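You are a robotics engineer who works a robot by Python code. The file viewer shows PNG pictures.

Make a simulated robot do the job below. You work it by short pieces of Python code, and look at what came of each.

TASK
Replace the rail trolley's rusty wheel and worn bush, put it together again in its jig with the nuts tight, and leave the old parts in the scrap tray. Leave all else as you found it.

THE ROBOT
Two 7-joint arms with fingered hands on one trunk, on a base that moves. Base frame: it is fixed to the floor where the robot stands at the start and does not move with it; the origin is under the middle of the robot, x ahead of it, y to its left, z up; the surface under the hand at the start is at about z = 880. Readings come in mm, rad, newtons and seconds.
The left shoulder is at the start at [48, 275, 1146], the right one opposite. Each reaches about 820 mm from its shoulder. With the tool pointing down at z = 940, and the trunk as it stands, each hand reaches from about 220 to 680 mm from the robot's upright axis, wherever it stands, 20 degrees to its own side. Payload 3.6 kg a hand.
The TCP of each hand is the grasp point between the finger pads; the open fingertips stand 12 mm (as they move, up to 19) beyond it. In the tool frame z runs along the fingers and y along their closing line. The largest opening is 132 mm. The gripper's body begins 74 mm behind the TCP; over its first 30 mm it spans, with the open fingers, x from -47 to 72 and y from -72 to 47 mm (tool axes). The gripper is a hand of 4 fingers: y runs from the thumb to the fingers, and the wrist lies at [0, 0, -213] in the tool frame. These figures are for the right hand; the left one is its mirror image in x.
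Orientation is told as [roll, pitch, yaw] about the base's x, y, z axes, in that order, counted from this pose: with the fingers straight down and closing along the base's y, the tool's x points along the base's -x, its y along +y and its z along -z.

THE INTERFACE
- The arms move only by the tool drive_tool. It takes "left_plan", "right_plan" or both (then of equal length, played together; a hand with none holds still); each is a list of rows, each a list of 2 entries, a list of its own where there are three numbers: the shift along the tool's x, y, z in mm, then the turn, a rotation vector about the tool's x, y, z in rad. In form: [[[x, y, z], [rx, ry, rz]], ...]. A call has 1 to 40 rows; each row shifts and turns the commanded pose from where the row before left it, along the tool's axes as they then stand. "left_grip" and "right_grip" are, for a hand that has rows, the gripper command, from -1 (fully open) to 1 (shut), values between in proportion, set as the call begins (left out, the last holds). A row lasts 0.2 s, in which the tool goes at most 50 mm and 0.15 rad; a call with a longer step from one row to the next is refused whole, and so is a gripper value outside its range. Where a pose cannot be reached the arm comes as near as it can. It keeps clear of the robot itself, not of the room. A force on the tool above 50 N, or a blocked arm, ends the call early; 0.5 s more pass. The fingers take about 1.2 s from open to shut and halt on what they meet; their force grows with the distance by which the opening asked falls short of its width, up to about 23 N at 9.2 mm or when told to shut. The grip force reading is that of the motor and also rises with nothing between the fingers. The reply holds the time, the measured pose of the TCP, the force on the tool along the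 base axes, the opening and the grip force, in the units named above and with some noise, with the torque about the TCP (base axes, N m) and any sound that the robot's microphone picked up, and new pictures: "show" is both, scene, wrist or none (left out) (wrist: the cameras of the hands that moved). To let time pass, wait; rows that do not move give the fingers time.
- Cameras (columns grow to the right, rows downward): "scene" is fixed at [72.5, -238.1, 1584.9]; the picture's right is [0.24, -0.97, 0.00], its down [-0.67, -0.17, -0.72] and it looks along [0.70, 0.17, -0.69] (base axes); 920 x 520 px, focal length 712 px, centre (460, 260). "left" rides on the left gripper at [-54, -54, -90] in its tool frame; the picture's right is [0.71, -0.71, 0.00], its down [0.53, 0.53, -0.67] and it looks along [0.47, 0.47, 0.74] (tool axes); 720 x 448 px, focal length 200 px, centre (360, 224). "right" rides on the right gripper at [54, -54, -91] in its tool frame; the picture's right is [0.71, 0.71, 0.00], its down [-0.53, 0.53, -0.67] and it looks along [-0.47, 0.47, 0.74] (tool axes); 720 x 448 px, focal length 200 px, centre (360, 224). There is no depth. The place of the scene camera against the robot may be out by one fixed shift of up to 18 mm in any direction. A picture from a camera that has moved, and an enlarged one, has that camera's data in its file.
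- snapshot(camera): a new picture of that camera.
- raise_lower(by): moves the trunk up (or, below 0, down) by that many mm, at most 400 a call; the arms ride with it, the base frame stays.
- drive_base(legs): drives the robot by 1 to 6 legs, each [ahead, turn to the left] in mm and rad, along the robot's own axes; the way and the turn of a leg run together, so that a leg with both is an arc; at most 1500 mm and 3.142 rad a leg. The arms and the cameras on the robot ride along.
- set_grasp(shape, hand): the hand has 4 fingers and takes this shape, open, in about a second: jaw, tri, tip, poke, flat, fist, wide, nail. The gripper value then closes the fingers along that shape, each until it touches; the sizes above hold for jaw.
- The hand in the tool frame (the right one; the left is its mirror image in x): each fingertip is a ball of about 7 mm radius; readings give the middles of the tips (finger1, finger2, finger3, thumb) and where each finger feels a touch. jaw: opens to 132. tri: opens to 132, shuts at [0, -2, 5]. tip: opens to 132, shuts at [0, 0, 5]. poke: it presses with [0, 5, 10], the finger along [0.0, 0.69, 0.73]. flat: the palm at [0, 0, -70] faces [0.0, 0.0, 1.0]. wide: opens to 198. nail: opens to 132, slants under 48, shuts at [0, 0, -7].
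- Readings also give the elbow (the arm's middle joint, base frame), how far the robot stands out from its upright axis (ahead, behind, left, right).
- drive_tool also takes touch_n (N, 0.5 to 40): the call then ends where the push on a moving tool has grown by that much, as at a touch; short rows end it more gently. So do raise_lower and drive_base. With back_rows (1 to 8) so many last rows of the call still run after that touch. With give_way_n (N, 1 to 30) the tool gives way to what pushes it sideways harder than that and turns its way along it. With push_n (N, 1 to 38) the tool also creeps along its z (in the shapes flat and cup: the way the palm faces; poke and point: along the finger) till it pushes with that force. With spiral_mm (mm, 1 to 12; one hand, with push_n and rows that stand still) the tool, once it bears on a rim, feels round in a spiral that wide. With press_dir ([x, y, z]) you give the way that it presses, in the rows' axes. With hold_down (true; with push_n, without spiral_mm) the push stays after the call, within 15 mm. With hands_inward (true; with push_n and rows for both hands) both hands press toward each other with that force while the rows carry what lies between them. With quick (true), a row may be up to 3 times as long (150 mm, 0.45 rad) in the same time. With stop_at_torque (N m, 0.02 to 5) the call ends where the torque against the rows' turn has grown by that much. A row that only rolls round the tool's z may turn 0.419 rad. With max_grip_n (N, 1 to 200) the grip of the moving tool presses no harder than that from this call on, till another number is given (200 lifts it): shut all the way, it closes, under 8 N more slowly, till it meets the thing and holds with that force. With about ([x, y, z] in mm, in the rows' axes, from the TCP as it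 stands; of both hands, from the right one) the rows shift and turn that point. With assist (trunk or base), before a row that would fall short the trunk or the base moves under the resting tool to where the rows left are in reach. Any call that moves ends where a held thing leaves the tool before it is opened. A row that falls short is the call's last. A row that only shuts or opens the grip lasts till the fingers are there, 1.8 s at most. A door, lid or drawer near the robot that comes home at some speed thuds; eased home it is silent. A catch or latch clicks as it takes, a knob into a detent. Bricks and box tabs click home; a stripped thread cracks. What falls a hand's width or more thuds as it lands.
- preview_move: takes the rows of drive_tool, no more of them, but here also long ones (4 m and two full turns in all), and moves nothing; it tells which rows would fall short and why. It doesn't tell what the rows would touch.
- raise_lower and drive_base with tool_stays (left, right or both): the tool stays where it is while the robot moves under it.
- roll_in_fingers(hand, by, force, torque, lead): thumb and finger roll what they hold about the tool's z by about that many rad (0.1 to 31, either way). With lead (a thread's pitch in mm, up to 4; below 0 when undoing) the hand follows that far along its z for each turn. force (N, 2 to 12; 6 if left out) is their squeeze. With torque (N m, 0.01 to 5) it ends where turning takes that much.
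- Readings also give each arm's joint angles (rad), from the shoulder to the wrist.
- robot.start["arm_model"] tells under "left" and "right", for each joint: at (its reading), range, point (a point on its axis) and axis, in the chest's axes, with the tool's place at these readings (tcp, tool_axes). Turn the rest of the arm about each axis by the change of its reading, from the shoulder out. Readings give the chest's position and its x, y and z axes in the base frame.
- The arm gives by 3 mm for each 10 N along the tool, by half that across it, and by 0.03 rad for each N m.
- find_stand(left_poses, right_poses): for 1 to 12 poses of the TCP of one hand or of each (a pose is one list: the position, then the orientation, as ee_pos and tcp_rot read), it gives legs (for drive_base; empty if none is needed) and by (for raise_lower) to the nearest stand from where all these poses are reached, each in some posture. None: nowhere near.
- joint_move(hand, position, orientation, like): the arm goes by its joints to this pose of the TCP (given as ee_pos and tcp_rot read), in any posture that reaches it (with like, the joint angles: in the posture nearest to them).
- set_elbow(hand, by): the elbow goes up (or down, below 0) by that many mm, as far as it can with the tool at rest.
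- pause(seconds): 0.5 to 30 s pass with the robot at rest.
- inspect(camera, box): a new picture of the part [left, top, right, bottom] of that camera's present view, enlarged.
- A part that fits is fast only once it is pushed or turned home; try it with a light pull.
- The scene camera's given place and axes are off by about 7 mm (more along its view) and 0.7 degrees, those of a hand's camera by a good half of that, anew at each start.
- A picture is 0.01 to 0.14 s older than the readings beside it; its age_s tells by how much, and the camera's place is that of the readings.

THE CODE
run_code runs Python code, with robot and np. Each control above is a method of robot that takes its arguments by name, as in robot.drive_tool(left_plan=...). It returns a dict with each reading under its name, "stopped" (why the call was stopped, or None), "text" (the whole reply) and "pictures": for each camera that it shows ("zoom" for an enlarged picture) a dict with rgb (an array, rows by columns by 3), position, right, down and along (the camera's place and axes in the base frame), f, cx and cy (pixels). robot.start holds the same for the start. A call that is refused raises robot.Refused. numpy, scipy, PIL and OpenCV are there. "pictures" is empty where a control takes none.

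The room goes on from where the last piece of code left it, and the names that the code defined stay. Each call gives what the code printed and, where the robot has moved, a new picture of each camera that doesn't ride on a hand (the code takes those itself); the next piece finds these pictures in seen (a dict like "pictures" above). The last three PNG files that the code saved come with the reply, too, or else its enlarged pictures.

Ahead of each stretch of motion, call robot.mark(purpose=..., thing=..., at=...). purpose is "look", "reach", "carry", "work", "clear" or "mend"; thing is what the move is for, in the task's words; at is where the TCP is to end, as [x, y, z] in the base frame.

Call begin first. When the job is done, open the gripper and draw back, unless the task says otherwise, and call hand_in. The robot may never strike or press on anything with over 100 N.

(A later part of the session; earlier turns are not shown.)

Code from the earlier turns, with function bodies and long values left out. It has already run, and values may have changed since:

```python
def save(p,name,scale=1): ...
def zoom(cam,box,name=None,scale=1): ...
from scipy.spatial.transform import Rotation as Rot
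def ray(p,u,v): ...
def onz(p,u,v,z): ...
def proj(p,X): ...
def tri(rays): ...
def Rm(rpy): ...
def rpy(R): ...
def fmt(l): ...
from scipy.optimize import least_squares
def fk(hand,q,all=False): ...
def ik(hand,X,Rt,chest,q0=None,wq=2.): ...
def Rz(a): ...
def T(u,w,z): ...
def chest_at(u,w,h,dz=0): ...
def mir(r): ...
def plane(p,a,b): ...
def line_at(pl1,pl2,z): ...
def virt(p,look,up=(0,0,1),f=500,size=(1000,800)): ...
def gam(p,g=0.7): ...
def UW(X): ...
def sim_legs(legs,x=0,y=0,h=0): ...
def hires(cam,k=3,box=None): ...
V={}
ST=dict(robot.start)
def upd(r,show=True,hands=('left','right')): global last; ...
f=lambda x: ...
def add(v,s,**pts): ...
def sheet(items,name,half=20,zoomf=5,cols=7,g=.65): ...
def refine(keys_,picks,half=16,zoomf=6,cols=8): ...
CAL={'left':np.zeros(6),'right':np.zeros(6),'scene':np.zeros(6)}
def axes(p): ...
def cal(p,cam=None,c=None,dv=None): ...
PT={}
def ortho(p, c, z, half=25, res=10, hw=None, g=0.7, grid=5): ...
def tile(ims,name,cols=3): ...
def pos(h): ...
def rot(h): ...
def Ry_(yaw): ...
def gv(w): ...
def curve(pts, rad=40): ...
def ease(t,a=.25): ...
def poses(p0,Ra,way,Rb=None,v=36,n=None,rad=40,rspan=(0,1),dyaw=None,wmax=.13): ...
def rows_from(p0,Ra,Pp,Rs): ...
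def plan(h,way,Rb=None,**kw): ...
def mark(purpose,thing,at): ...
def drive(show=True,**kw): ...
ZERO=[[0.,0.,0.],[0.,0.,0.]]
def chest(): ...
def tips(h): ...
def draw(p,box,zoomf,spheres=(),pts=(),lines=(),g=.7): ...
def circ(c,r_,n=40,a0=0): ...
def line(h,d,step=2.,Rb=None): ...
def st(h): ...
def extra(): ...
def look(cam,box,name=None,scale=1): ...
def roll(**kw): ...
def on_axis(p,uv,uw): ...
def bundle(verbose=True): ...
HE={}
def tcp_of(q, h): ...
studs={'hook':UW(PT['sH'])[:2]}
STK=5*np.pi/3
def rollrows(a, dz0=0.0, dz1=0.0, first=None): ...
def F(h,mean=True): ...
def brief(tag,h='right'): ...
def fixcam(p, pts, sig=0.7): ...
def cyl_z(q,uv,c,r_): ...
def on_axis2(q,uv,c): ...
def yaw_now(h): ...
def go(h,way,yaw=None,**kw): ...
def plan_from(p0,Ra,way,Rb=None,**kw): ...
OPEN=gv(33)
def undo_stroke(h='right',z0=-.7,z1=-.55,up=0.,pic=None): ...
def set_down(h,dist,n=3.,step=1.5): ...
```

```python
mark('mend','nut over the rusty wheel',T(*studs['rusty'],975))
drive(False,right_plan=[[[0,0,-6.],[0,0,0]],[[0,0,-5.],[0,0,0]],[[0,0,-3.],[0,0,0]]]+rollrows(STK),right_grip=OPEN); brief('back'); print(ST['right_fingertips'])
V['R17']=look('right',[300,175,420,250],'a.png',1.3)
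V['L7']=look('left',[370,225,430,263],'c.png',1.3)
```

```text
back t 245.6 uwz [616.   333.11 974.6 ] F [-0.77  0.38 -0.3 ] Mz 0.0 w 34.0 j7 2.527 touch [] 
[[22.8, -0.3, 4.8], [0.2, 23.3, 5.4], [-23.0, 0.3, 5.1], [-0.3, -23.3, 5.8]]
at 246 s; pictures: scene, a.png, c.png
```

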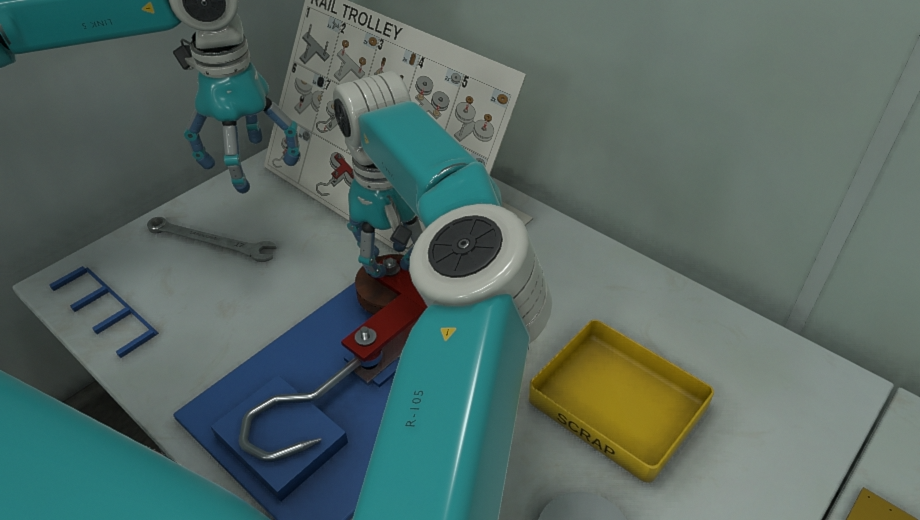

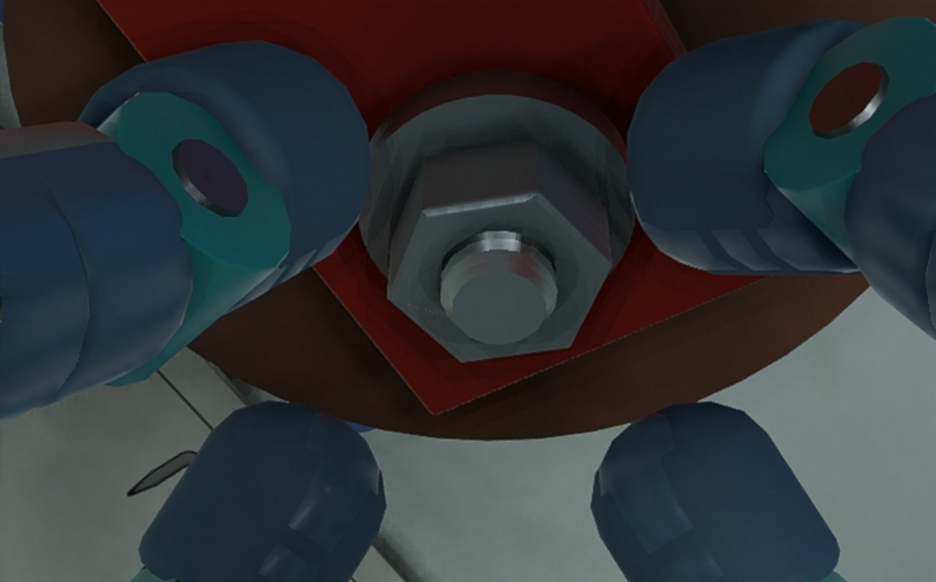

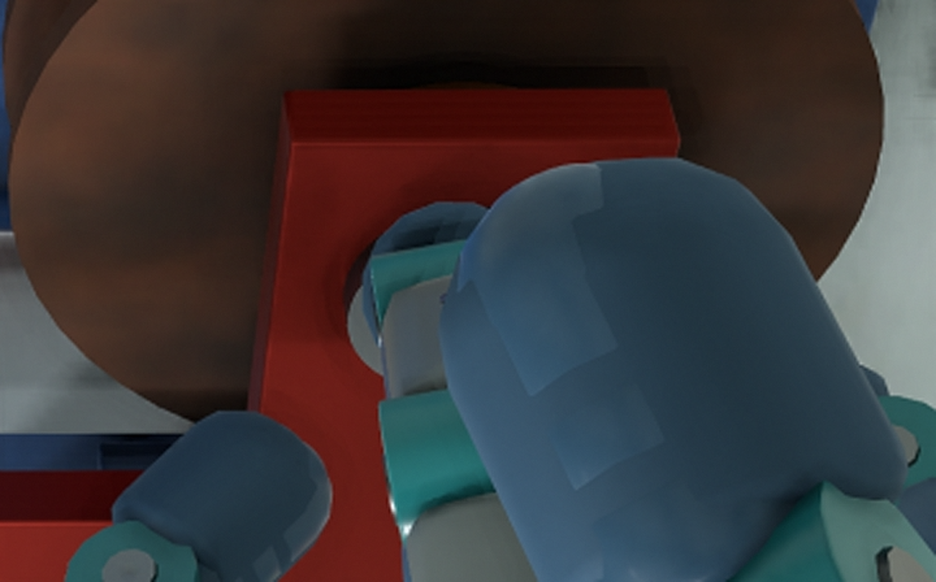

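```python
def toolcam(p,h='right'):
    t,A=HE[h]; c=CAL[h]; q=dict(p); q['position']=t+A@c[:3]; q['right'],q['down'],q['along']=(A@Rot.from_rotvec(c[3:]).as_matrix()).T; q['raw']=1; return q
tc=toolcam(V['R17'])
for z in (-8.7,-5,0,2,3.8,5,12,13,14): print(z,proj(tc,[0,0,z]),proj(tc,[0,0,z])*1.3)
print('nut held free',onz(tc,384,281,3.8),onz(tc,384,281,4.5),onz(tc,384,281,3))
def hex_fit(tc,uvs,r_=9.7,zfix=None):
    # uvs: top-face vertices in order (index k -> angle a0+60k), returns centre in the camera's frame of reference
    def f(x):
        return np.concatenate([proj(tc,[x[0]+r_*np.cos(x[3]+k*np.pi/3),x[1]+r_*np.sin(x[3]+k*np.pi/3),x[2] if zfix is None else zfix])-np.array(uv) for k,uv in uvs.items()])
    best=min((least_squares(f,[0,0,4,a]) for a in np.arange(0,6.3,.8)),key=lambda s:s.cost); return best.x,np.sqrt(2*best.cost/len(uvs)/2)
print('R15 parked',hex_fit(tc,{0:(382,193),1:(465,233),2:(461,301),3:(380,334),4:(301,301),5:(299,231)}))
print('R17 now',hex_fit(tc,{k:np.array(uv)/1.3 for k,uv in {0:(422,213),1:(540,193),2:(611,263),3:(571,346),4:(463,361),5:(388,296)}.items()}))
print('stud now',onz(tc,498/1.3,311/1.3,13.3), UW(pos('right')))
```

```text
-8.7 [381.65 375.62] [496.14 488.31]
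-5 [381.15 348.52] [495.49 453.07]
0 [380.51 313.83] [494.66 407.98]
2 [380.26 300.54] [494.34 390.7 ]
3.8 [380.04 288.85] [494.06 375.5 ]
5 [379.9  281.19] [493.87 365.55]
12 [379.11 238.61] [492.85 310.2 ]
13 [379.   232.81] [492.71 302.65]
14 [378.9  227.06] [492.57 295.18]
nut held free [ 1.05 -0.49  3.8 ] [ 0.63 -0.04  4.5 ] [ 1.53 -1.01  3.  ]
R15 parked (array([ 1.34, -1.17,  5.17,  5.5 ]), np.float64(0.8196035429862197))
R17 now (array([ 0.53,  0.28, 15.73,  4.78]), np.float64(0.7371935006368755))
stud now [-0.49  1.15 13.3 ] [616.   333.11 974.6 ]
at 246 s; pictures: none, as the robot has not moved
```

```python
mark('reach','nut over the rusty wheel',T(*studs['rusty'],959.2))
drive(False,right_plan=[[[0,.15,dz],[0,0,0]] for dz in (4.,6.,4.,1.3)]); brief('down')
V['R17']=look('right',[300,175,420,250],'a.png',1.3)
```

```text
down t 246.9 uwz [613.99 333.04 958.3 ] F [-0.14  0.26  0.8 ] Mz -0.04 w 34.0 j7 2.531 touch [[2.6, 21.9, 13.2]]
at 247 s; pictures: scene, a.png
```

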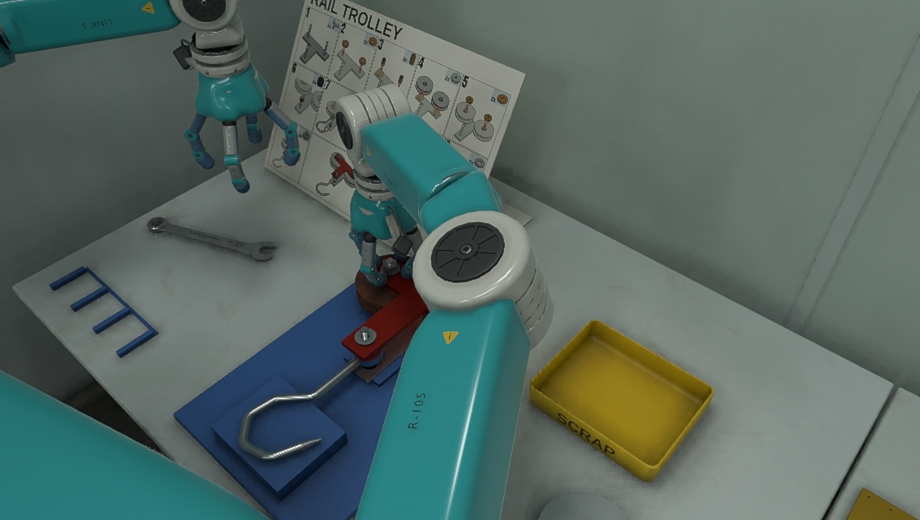

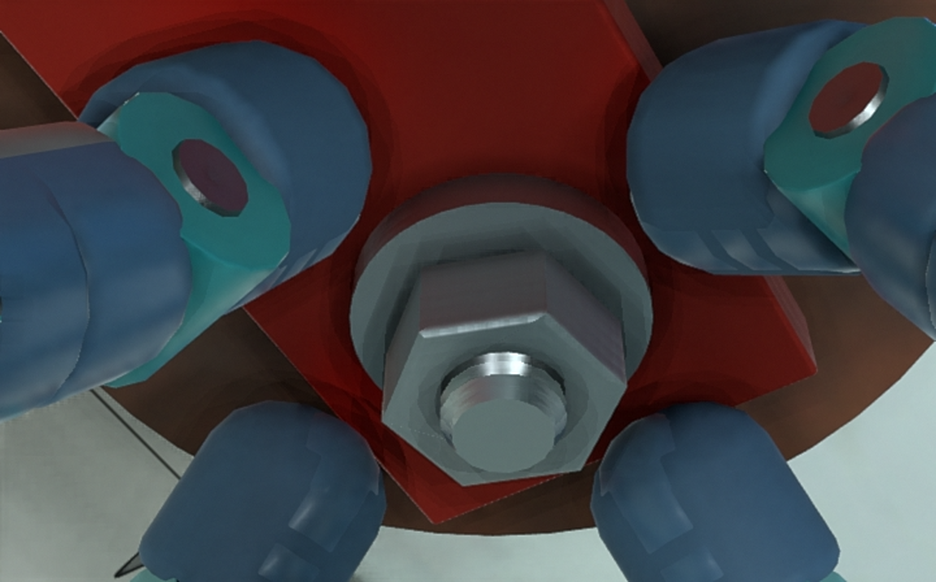

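```python
s=onz(tc,504/1.3,436/1.3,-3.6); print(s)
mark('work','nut over the rusty wheel',T(*studs['rusty'],968))
drive(False,right_plan=[[[float(s[0]),float(s[1]),-1.6],[0,0,0]]]+[ZERO]*3,right_grip=1.,max_grip_n=16); brief('grip'); print(ST['right_fingertips'],ST['right_finger_force'])
drive(False,right_plan=rollrows(-STK/3,0,-.3)); brief('undo'); print(ST['right_fingertips'])
V['R18']=look('right',[300,175,420,250],'b.png',1.)
```

```text
[ 0.78  0.15 -3.6 ]
grip t 248.2 uwz [614.89 332.84 961.4 ] F [-0.09 -0.27  0.54] Mz 0.02 w 19.1 j7 2.531 touch [[-0.9, 11.3, 11.9]] 
[[19.6, 0.5, 4.1], [-0.8, 13.1, 5.2], [-19.4, -0.7, 4.2], [0.2, -10.5, 3.4]] 16.3
undo t 249.8 uwz [614.19 333.94 966.6 ] F [-0.47 -2.07 13.2 ] Mz -0.04 w 17.5 j7 0.805 touch [[-0.5, -5.9, 6.4]] 
[[11.3, -0.2, 2.7], [-0.3, 10.7, 3.5], [-13.0, 0.2, 1.5], [-0.3, -10.2, 2.7]]
at 250 s; pictures: scene, b.png
```

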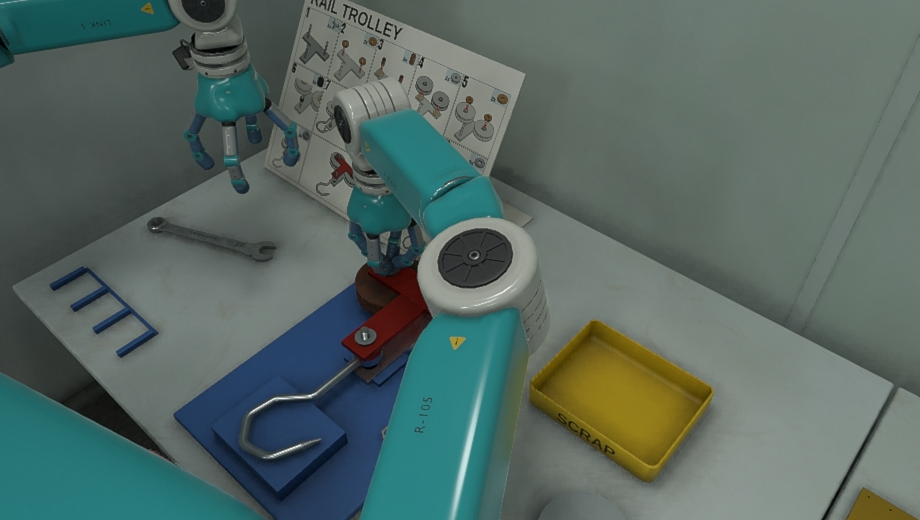

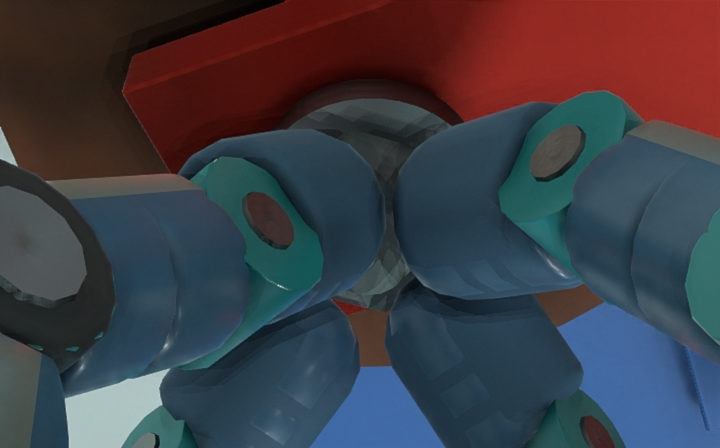

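```python
mark('mend','nut over the rusty wheel',T(*studs['rusty'],978))
drive(False,right_plan=[[[0,0,-7.],[0,0,0]],[[0,0,-7.],[0,0,0]],[[0,0,-4.],[0,0,0]]],right_grip=gv(60)); brief('up')
upd(robot.set_grasp(shape='nail',hand='right'),False); brief('nail'); print(ST['right_fingertips'],yaw_now('right'))
V['R17']=look('right',[300,175,420,250],'a.png',1.3)
```

```text
up t 250.8 uwz [613.71 333.57 978.5 ] F [0.08 0.27 0.4 ] Mz -0.02 w 58.2 j7 0.794 touch [] 
nail t 251.7 uwz [613.8  333.39 978.5 ] F [-0.69  0.42 -0.4 ] Mz 0.01 w 127.1 j7 0.794 touch [] 
[[89.6, 0.7, -4.4], [-0.5, 71.4, 6.6], [-92.6, 0.2, -6.4], [-0.1, -71.7, 5.8]] 1.509
at 252 s; pictures: scene, a.png
```

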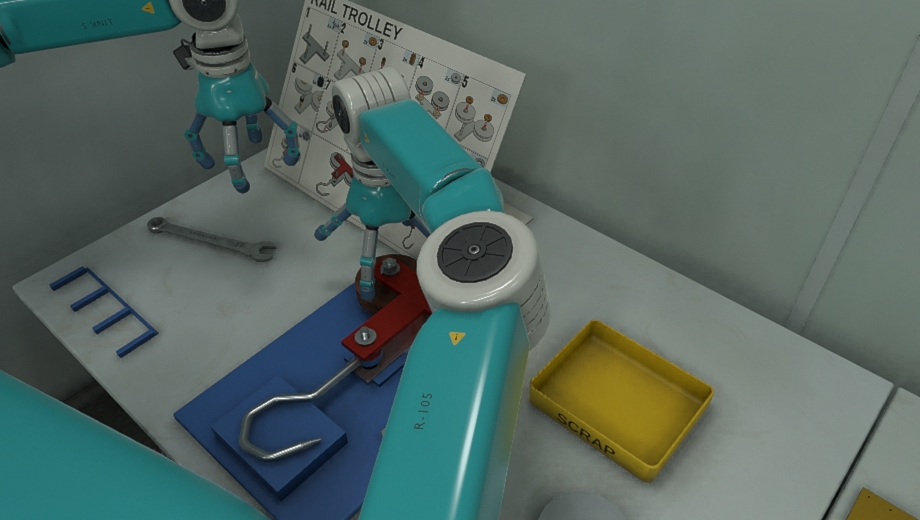

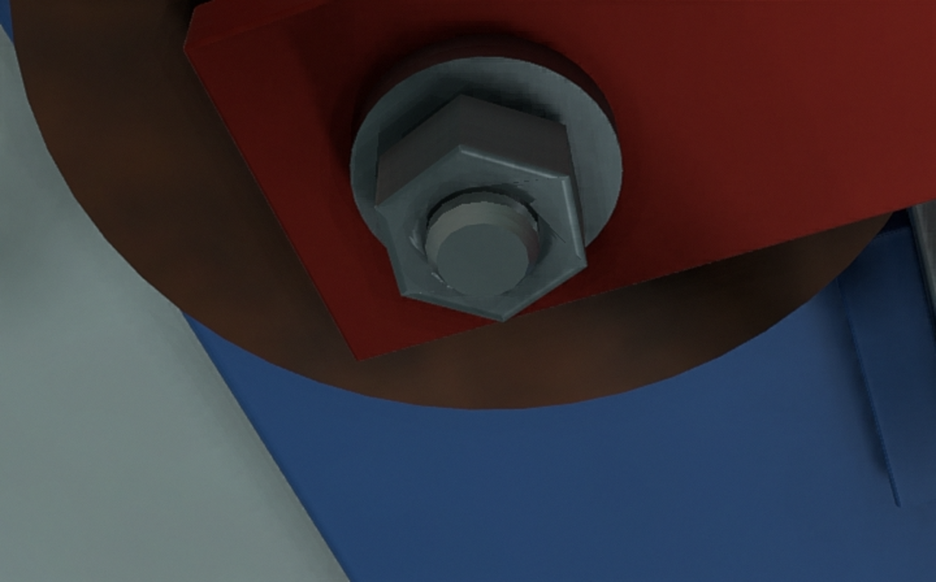

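```python
q=fixcam(V['R17'],[(PT['sR'],np.array([482,259])/1.3),(PT['pLf'],np.array([183,48])/1.3),(PT['pLn'],np.array([359,361])/1.3)])
pT,RT=tcp_of(q,'right'); print(UW(pT),rpy(RT)*1e3)
def hex_on(q,uvs,c,r_=9.7):
    def f(x): return np.concatenate([proj(q,[c[0]+r_*np.cos(x[1]-k*np.pi/3),c[1]+r_*np.sin(x[1]-k*np.pi/3),x[0]])-np.array(uv) for k,uv in uvs.items()])
    b=min((least_squares(f,[957,a]) for a in np.arange(0,6.3,.8)),key=lambda s:s.cost); return b.x[0],b.x[1]%(np.pi/3),np.sqrt(b.cost/len(uvs))
zt,a0,e=hex_on(q,{k:np.array(uv)/1.3 for k,uv in {0:(461,147),1:(571,177),2:(587,264),3:(504,321),4:(401,294),5:(375,207)}.items()},PT['sR']); print(zt,a0,e)
# pinch (tool y) must lie along a flat's normal: yaw+90deg = a0+30deg mod 60
print([round(a0+k*np.pi/3,3) for k in range(-2,3)])
```

```text
[614.31 333.01 979.68] [  -5.93    0.33 1509.32]
958.4618102501887 0.40321084959958764 1.9152686040043505
[np.float64(-1.691), np.float64(-0.644), np.float64(0.403), np.float64(1.45), np.float64(2.498)]
at 252 s; pictures: none, as the robot has not moved
```

```python
OPEN=gv(25); mark('work','nut over the rusty wheel',T(*studs['rusty'],960))
pT[2]=979.3
drive(False,right_plan=[ZERO]+plan_from(pT,RT,[T(*studs['rusty'],954.8)],Ry_(1.45),n=5),right_grip=OPEN,max_grip_n=200); brief('down')
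V['R17']=look('right',[300,175,420,250],'a.png',1.)
drive(False,right_plan=[ZERO]+rollrows(-3.6,0,-.5),right_grip=1.); brief('undo'); print(ST['right_fingertips'])
V['R18']=look('right',[300,175,420,250],'b.png',1.)
```

```text
down t 255.1 uwz [616.52 333.84 953.  ] F [ 1.35 -0.18  0.3 ] Mz 0.02 w 24.5 j7 0.846 touch [] 
undo t 258.5 uwz [614.95 333.79 954.1 ] F [-0.31  2.45  1.1 ] Mz -0.03 w 10.7 j7 -2.752 touch [[3.4, 8.0, -1.4], [-0.9, -9.3, -2.1]] 
[[76.1, 0.4, 4.3], [0.4, 12.1, -5.9], [-82.5, -0.8, 0.3], [-0.2, -13.2, -7.2]]
at 259 s; pictures: scene, a.png, b.png
```

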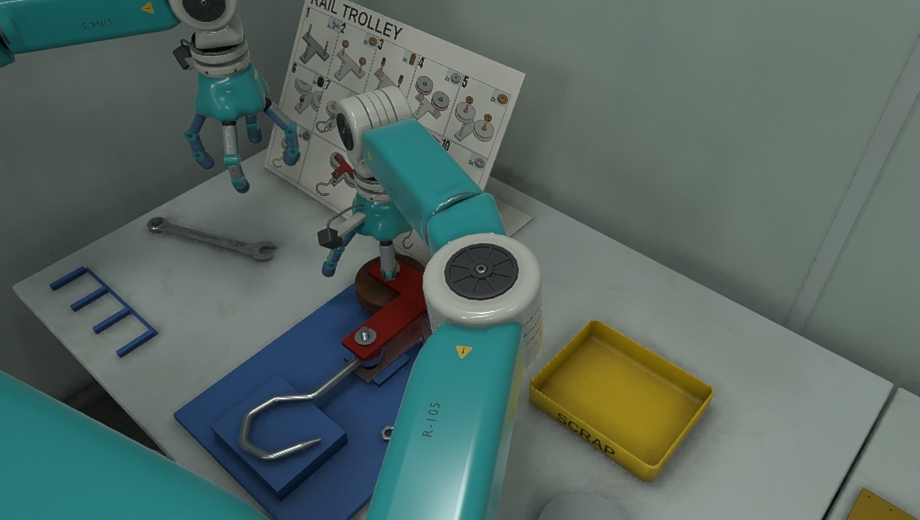

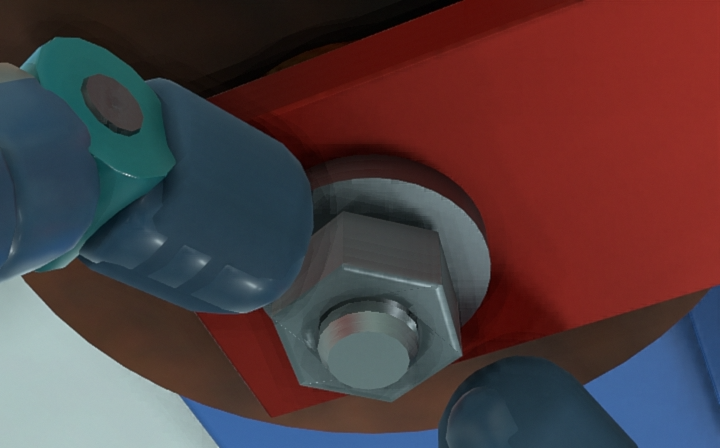

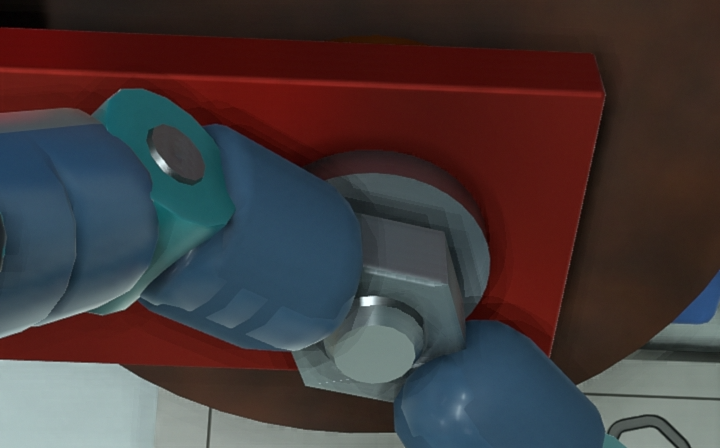

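```python
for up in (-.2,-.8,0,0):
    undo_stroke(up=up)
    if F('right')[2]>7 or last['stopped']: print('halt'); break
else:
    drive(False,right_plan=[[[0,0,-1.5],[0,0,0]]]*3,touch_n=5); brief('lift')
V['R18']=look('right',[300,175,420,250],'b.png',1.)
```

```text
(25.4, [], array([-0.11,  0.62, -0.5 ]))
undo t 266.2 uwz [614.07 334.79 962.2 ] F [-1.55 -1.75 11.2 ] Mz 0.04 w 1.0 j7 -1.471 touch [[-0.1, 3.6, -1.4], [-0.1, -3.0, -0.7]] stopped in row 13 (right hand): the held thing left the tool; the commanded pose is now the measured one
[[95.7, 0.3, -8.8], [-0.7, 5.8, -8.0], [-94.9, -0.2, -8.2], [0.5, -7.0, -6.4]]
halt
at 266 s; pictures: scene, b.png
```

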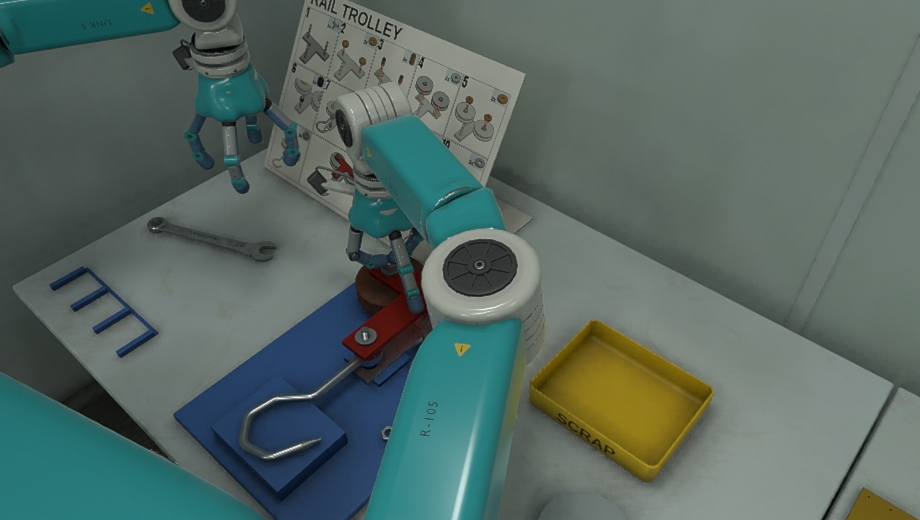

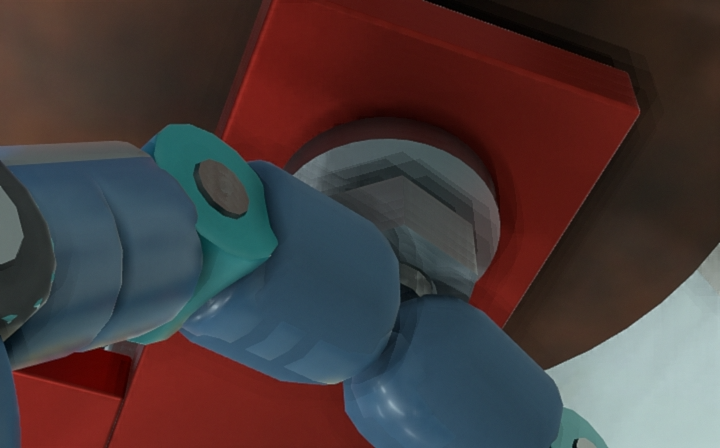

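```python
mark('mend','nut over the rusty wheel',T(*studs['rusty'],957))
y=yaw_now('right'); print(y)
drive(False,right_plan=[[[0,0,-2.],[0,0,0]],ZERO]+rollrows(y-0.2),right_grip=gv(28)); brief('back')
V['R17']=look('right',[300,175,420,250],'a.png',1.3)
```

```text
3.7741853071795863
back t 269.1 uwz [615.45 333.49 958.2 ] F [0.11 0.63 0.  ] Mz -0.02 w 28.8 j7 2.108 touch []
at 269 s; pictures: scene, a.png
```

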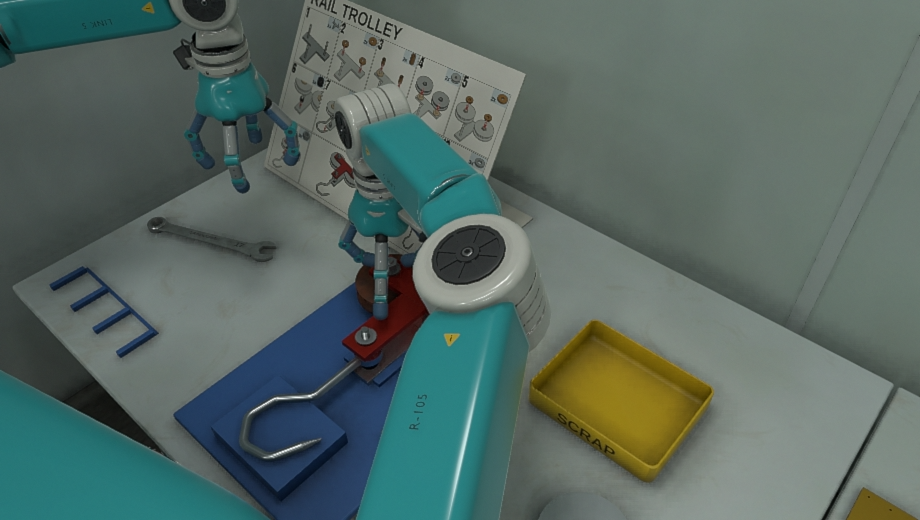

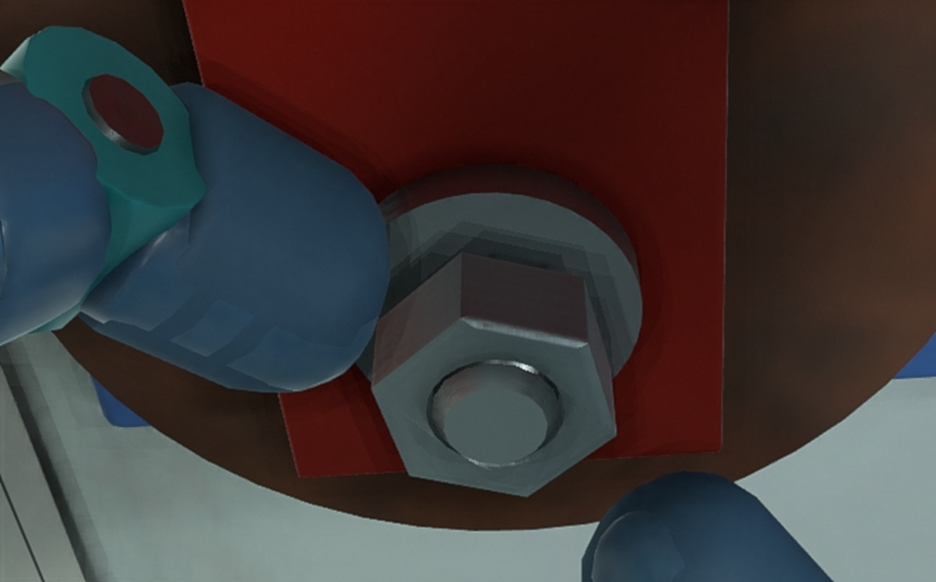

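```python
q=fixcam(V['R17'],[(PT['sR'],np.array([497,428])/1.3),(PT['pLf'],np.array([299,477])/1.3),(PT['pLn'],np.array([721,451])/1.3)])
pT,RT=tcp_of(q,'right'); print(UW(pT),rpy(RT)*1e3)
d=T(*studs['rusty'],956.7)-pT; d[2]=np.clip(d[2],-2,-1); print(UW(d))
mark('work','nut over the rusty wheel',T(*studs['rusty'],960))
drive(False,right_plan=[[[float(x) for x in RT.T@d],[0,0,0]]])
drive(False,right_plan=[ZERO]+rollrows(-4.85,-.5,-.5),right_grip=1.); brief('undo'); print(ST['right_fingertips'])
V['R18']=look('right',[300,175,420,250],'b.png',1.)
```

```text
[614.76 334.24 958.92] [ -3.57  -3.8  191.16]
[ 0.5  -0.97 -2.  ]
undo t 274.0 uwz [613.34 335.3  958.1 ] F [-1.28  3.63  2.2 ] Mz 0.03 w 11.0 j7 -2.742 touch [[-1.5, 9.1, -1.3], [0.7, -8.2, -1.7]] 
[[84.1, -0.2, -0.3], [0.5, 12.7, -5.5], [-76.4, 0.3, 4.1], [0.1, -11.6, -7.8]]
at 274 s; pictures: scene, b.png
```

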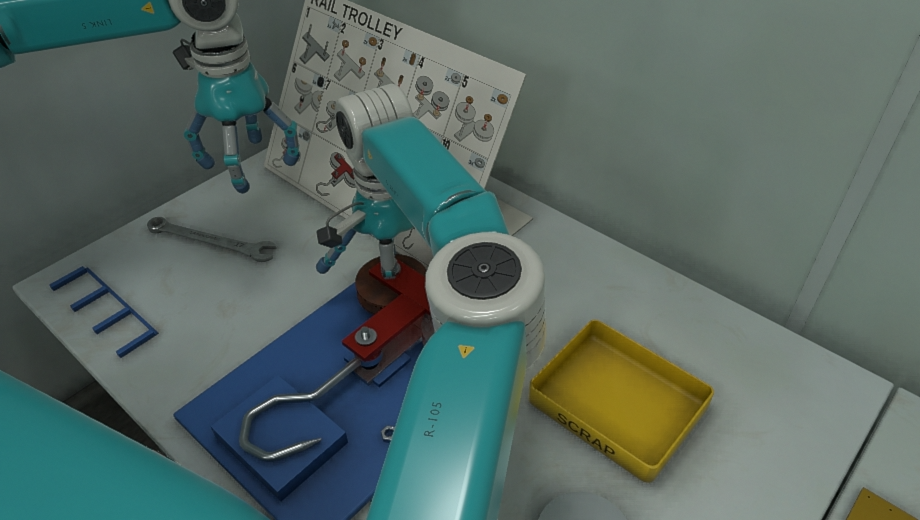

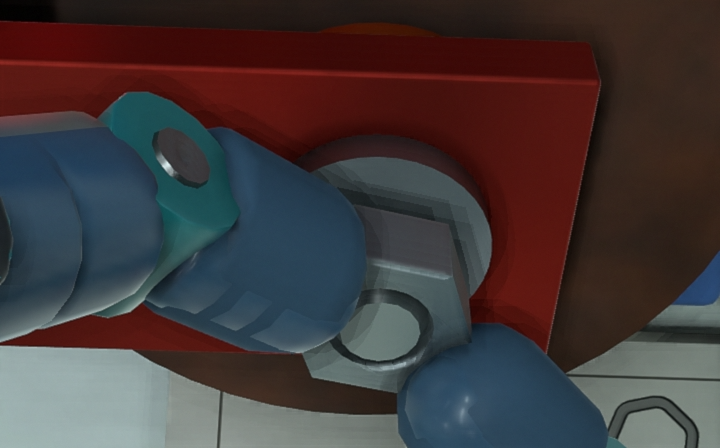

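```python
for up in (-1.2,-1.,0):
    undo_stroke(up=up)
    if F('right')[2]>7 or last['stopped']: print('halt'); break
else:
    drive(False,right_plan=[[[0,0,-1.5],[0,0,0]]]*3,touch_n=5); brief('lift')
V['R18']=look('right',[300,175,420,250],'b.png',1.)
```

```text
(26.1, [], array([-0.22,  1.25,  0.3 ]))
undo t 282.5 uwz [614.36 334.26 958.2 ] F [-0.81  1.49  0.8 ] Mz -0.01 w 12.4 j7 -2.737 touch [[-3.3, 8.9, -1.6], [-2.2, -7.7, -3.3]] 
[[76.1, 0.8, 4.1], [0.2, 13.2, -7.1], [-75.1, 0.4, 4.0], [0.7, -12.4, -7.3]]
(25.6, [], array([0.25, 0.59, 1.1 ]))
undo t 290.7 uwz [615.49 333.85 957.7 ] F [-0.7   0.87 -0.7 ] Mz 0.03 w 11.5 j7 -2.742 touch [[0.3, 8.7, -2.6], [-1.2, -8.7, -4.8]] 
[[75.9, 0.0, 2.6], [0.0, 12.2, -7.1], [-75.9, 0.1, 3.9], [0.0, -11.9, -7.5]]
(24.0, [], array([ 0.18,  0.1 , -0.2 ]))
undo t 299.0 uwz [615.95 332.16 958.1 ] F [-0.51  2.    1.1 ] Mz 0.04 w 12.6 j7 -2.742 touch [[-0.4, 8.3, -2.2], [-0.3, -8.9, -2.3]] 
[[76.2, -0.3, 3.8], [0.0, 13.5, -6.8], [-74.9, 0.4, 4.2], [-0.3, -13.1, -8.4]]
lift t 300.2 uwz [615.78 333.1  963.1 ] F [ 0.01 -0.45  2.6 ] Mz -0.03 w 0.0 j7 -2.74 touch [] stopped in row 3 (right hand): the held thing left the tool; the commanded pose is now the measured one
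at 300 s; pictures: scene, b.png
```

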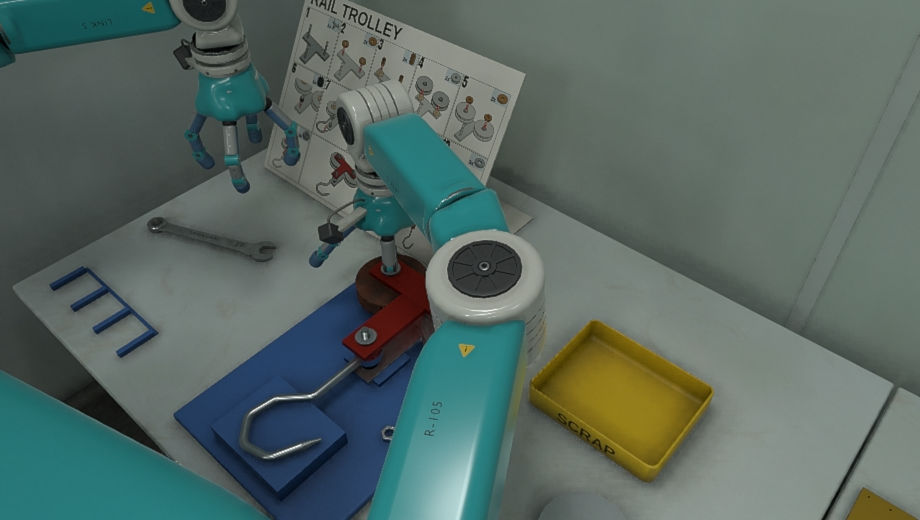

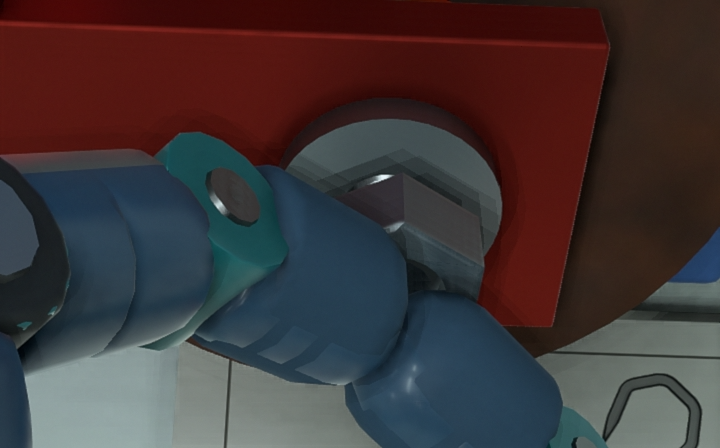

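```python
mark('mend','nut over the rusty wheel',T(*studs['rusty'],958))
drive(False,right_plan=[[[0,0,-1.],[0,0,0]],ZERO]+rollrows(STK),right_grip=gv(28)); brief('back')
V['R17']=look('right',[300,175,420,250],'a.png',1.3)
```

```text
back t 303.8 uwz [615.88 332.92 962.7 ] F [0.17 0.32 0.2 ] Mz 0.01 w 27.8 j7 2.473 touch []
at 304 s; pictures: scene, a.png
```

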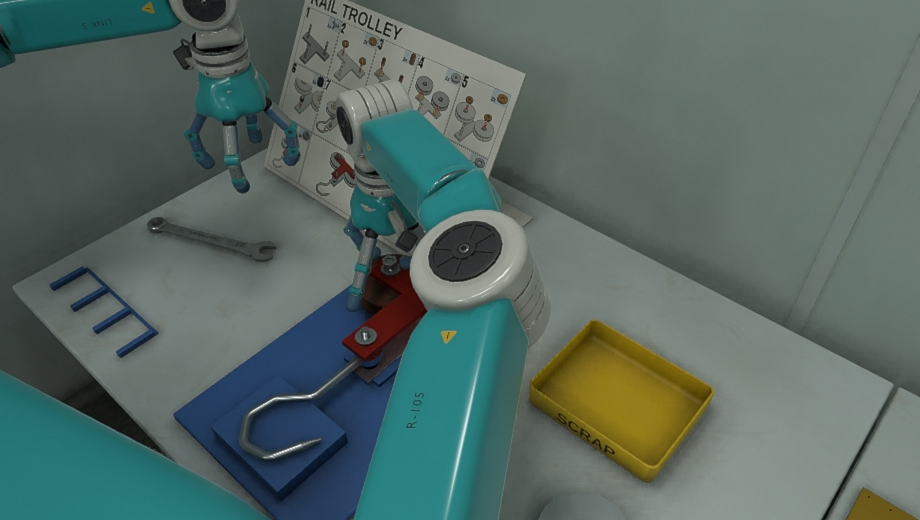

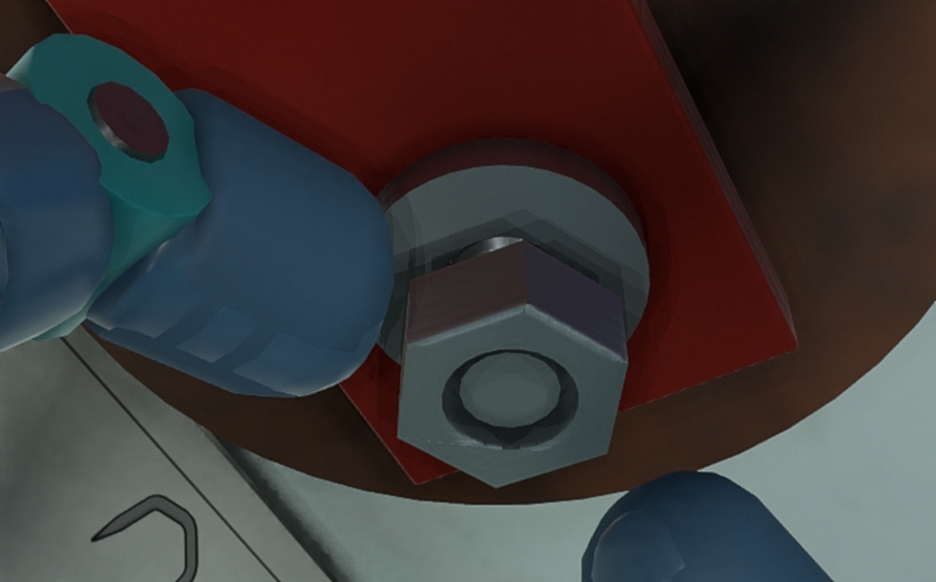

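```python
q=fixcam(V['R17'],[(PT['sR'],np.array([509,389])/1.3),(PT['pLf'],np.array([416,486])/1.3),(PT['pLn'],np.array([797,346])/1.3)])
pT,RT=tcp_of(q,'right'); print(UW(pT),rpy(RT)*1e3, on_axis2(q,np.array([510,399])/1.3,PT['sR']))
mark('work','nut over the rusty wheel',T(*studs['rusty'],967))
upd(robot.set_grasp(shape='jaw',hand='right'),False); brief('jaw')
OPEN=gv(33)
d=T(*studs['rusty'],963.3)-pT
drive(False,right_plan=[[[float(x) for x in RT.T@d],[0,0,0]]]+[ZERO]*5,right_grip=gv(36)); brief('near'); print(ST['right_fingertips'])
drive(False,right_plan=[ZERO],right_grip=1.); brief('grip'); print(ST['right_fingertips'])
V['R18']=look('right',[300,175,420,250],'b.png',1.)
```

```text
[615.45 332.67 964.29] [  -1.33    2.74 -187.58] (np.float64(962.8), array([-0.73,  0.33]))
jaw t 304.7 uwz [616.54 331.69 963.2 ] F [ 0.54 -0.16  0.5 ] Mz 0.04 w 128.3 j7 2.47 touch [] 
near t 306.4 uwz [615.85 332.34 963.2 ] F [0.1  0.15 0.02] Mz 0.02 w 43.2 j7 2.466 touch [] 
[[27.3, -0.5, 5.7], [0.3, 27.3, 5.4], [-26.7, 0.4, 6.1], [-0.3, -31.0, 5.7]]
grip t 308.4 uwz [616.13 333.29 963.1 ] F [0.29 0.17 0.36] Mz -0.01 w 13.9 j7 2.466 touch [] 
[[11.2, 0.5, 3.5], [0.0, 10.4, 4.5], [-10.1, 0.5, 5.0], [0.5, -12.0, 2.5]]
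at 308 s; pictures: scene, b.png
```

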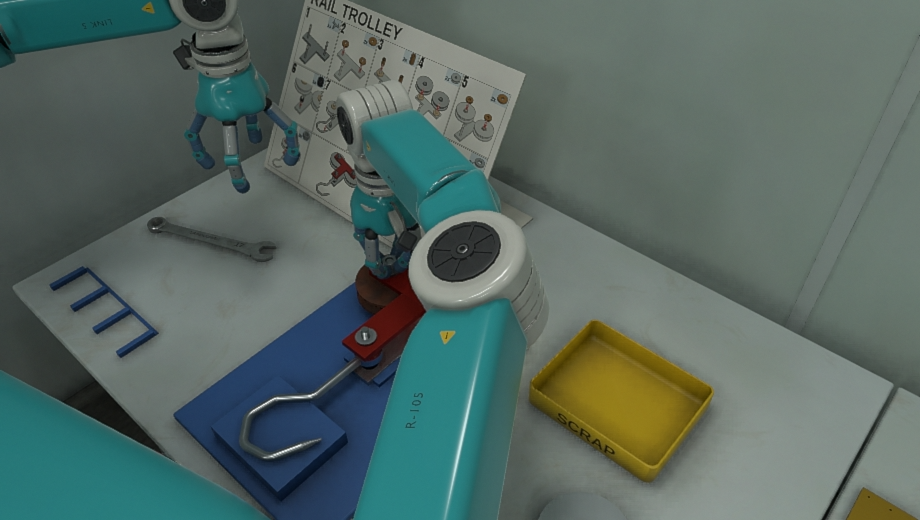

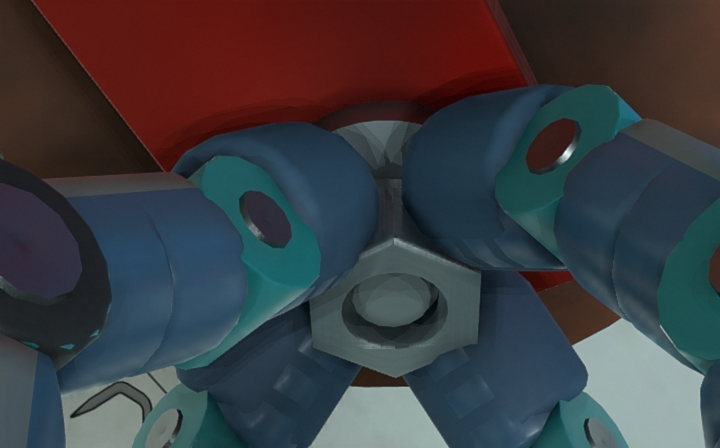

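```python
print(last['text'])
drive(False,right_plan=[[[0,0,-.08],[0,0,-.14]]]*6,stop_at_torque=.5); brief('undo'); print(ST['right_fingertips'],ST['right_finger_force'])
V['R18']=look('right',[300,175,420,250],'b.png',1.)
```

```text
time_s: 308.4
left_ee_pos: [724.4, 181.6, 1077.9]
left_tcp_rot: [-0.001, 0.0, 1.858]
left_force: [0.2, -0.7, -0.4]
left_mean force: [-0.14, -0.28, 0.03]
left_moment: [0.01, 0.0, 0.0]
left_grip_width: 84.2
left_finger_force: 0.1
left_shape: jaw
left_fingertips: [[-48.8, 0.0, 5.0], [-0.2, 48.3, 5.4], [48.5, 0.1, 5.1], [0.3, -48.3, 5.2]]
left_joint angles: [1.92, 0.894, -1.531, 1.363, -1.154, 1.609, 1.367]
left_elbow: [564.0, 424.0, 1270.5]
right_ee_pos: [700.5, -0.8, 963.1]
right_tcp_rot: [0.001, 0.002, -0.187]
right_force: [0.7, 0.7, 2.4]
right_mean force: [0.34, 0.01, 0.36]
right_moment: [0.04, 0.01, -0.01]
right_grip_width: 13.9
right_finger_force: 19.8
right_shape: jaw
right_fingertips: [[11.2, 0.5, 3.5], [0.0, 10.4, 4.5], [-10.1, 0.5, 5.0], [0.5, -12.0, 2.5]]
right_joint angles: [1.82, 0.239, -1.52, 0.846, -1.257, 1.496, 2.466]
right_elbow: [463.7, -168.4, 1190.6]
right joints allow a turn about the tool's z of: [0.524, -5.411]
trunk travel left (down, up): [-396.0, 280.0]
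robot x, y, heading: [171.8, 116.4, -0.234]
stands out: [593.0, 255.0, 465.0, 348.0]
chest position: [179.1, 114.1, 1118.3]
chest axes: [[0.9715, -0.2335, -0.0402], [0.2337, 0.9723, 0.0], [0.0391, -0.0094, 0.9992]]
undo t 310.2 uwz [615.17 336.75 966.2 ] F [ 2.09  9.78 12.7 ] Mz -0.03 w 12.1 j7 1.639 touch [] 
[[13.2, 0.4, 4.3], [-1.0, 9.0, 4.3], [-6.9, 0.6, 3.8], [0.3, -11.5, 3.9]] 13.9
at 310 s; pictures: scene, b.png
```

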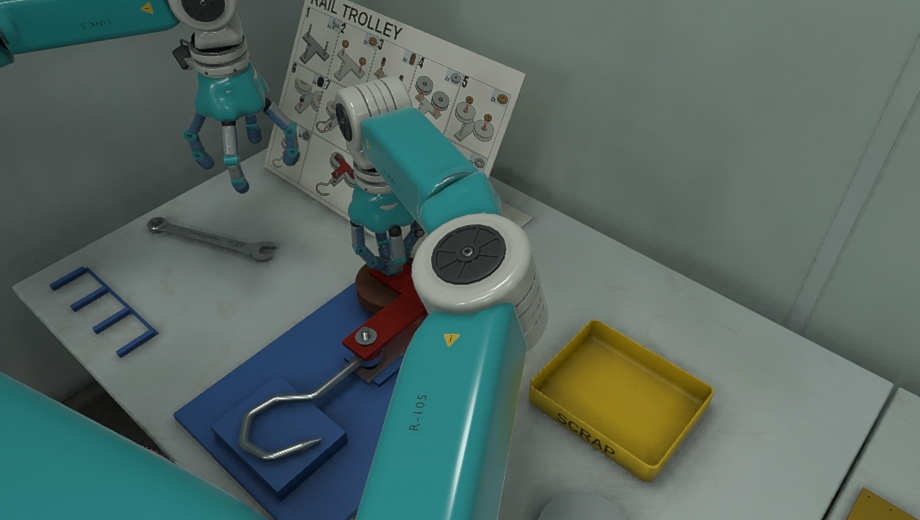

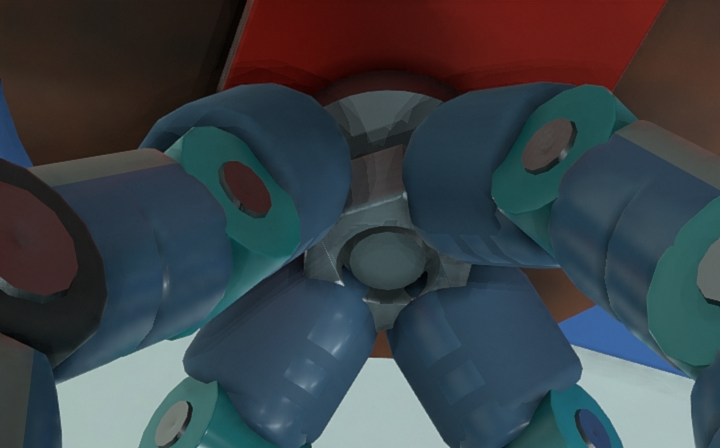

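```python
mark('mend','nut over the rusty wheel',T(*studs['rusty'],964))
upd(robot.set_grasp(shape='nail',hand='right'),False); brief('nail'); extra(); print(yaw_now('right'))
V['R17']=look('right',[300,175,420,250],'a.png',1.3)
```

```text
nail t 311.1 uwz [614.69 333.64 960.8 ] F [ 1.32 -0.54 -0.5 ] Mz -0.02 w 131.5 j7 1.644 touch [] 
0.646
at 311 s; pictures: scene, a.png
```

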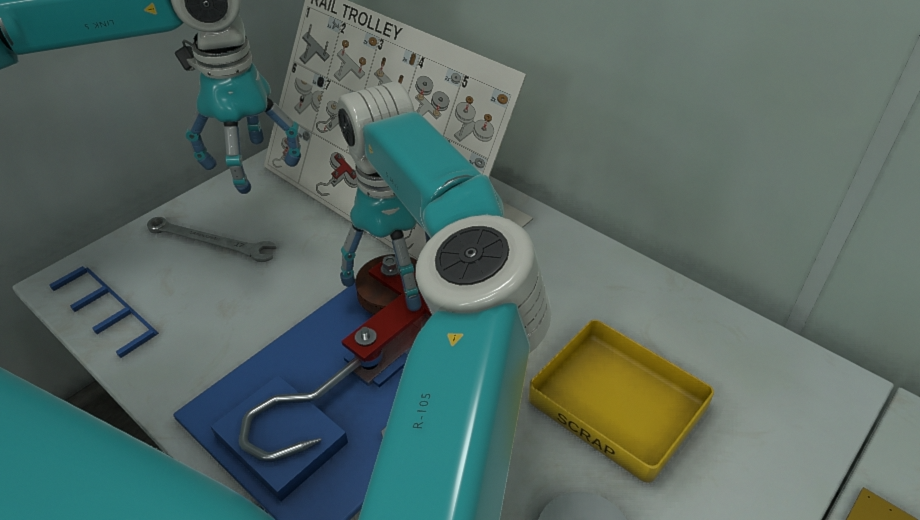

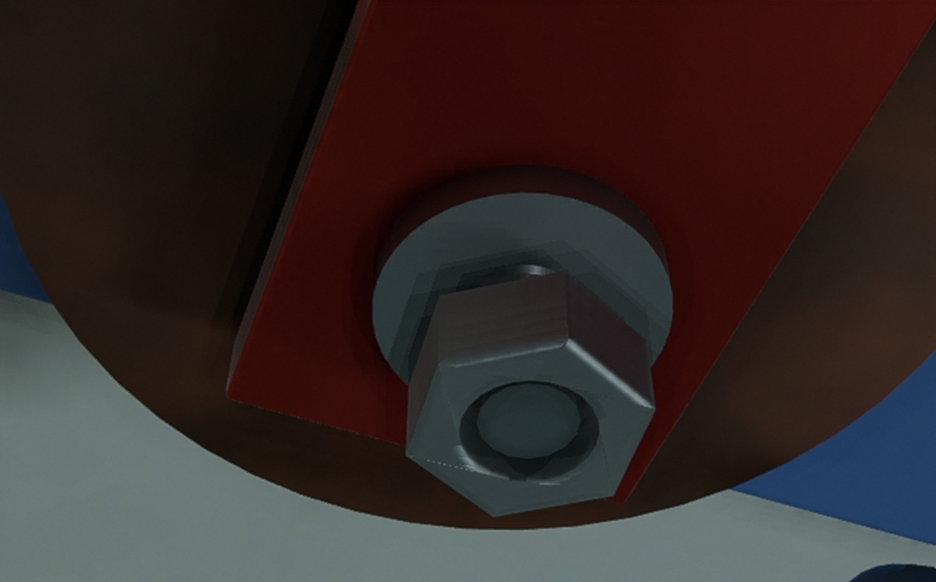

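```python
V['S3']=hires('scene',4,box=(160,240,460,440))
ks=['jigNL','bNL','bFR','pNL','pNR','pLn','sH','sR']
sheet([(f'S1 {k}',V['S1'],proj(cal(V['S1']),PT[k])) for k in ks]+[(f'S3 {k}',V['S3'],proj(cal(V['S3']),PT[k])) for k in ks],'a.png',half=32,zoomf=3,cols=8)
V['R19']=look('right',[300,175,420,250],'b.png',1.3)
print(V['R17']['position'],V['R19']['position'],UW(tcp_of(cal(V['R19']),'right')[0]))
```

```text
[ 690.4  -76.6 1051.3] [ 690.4  -76.6 1051.3] [616.27 334.23 962.12]
at 311 s; pictures: a.png, b.png
```

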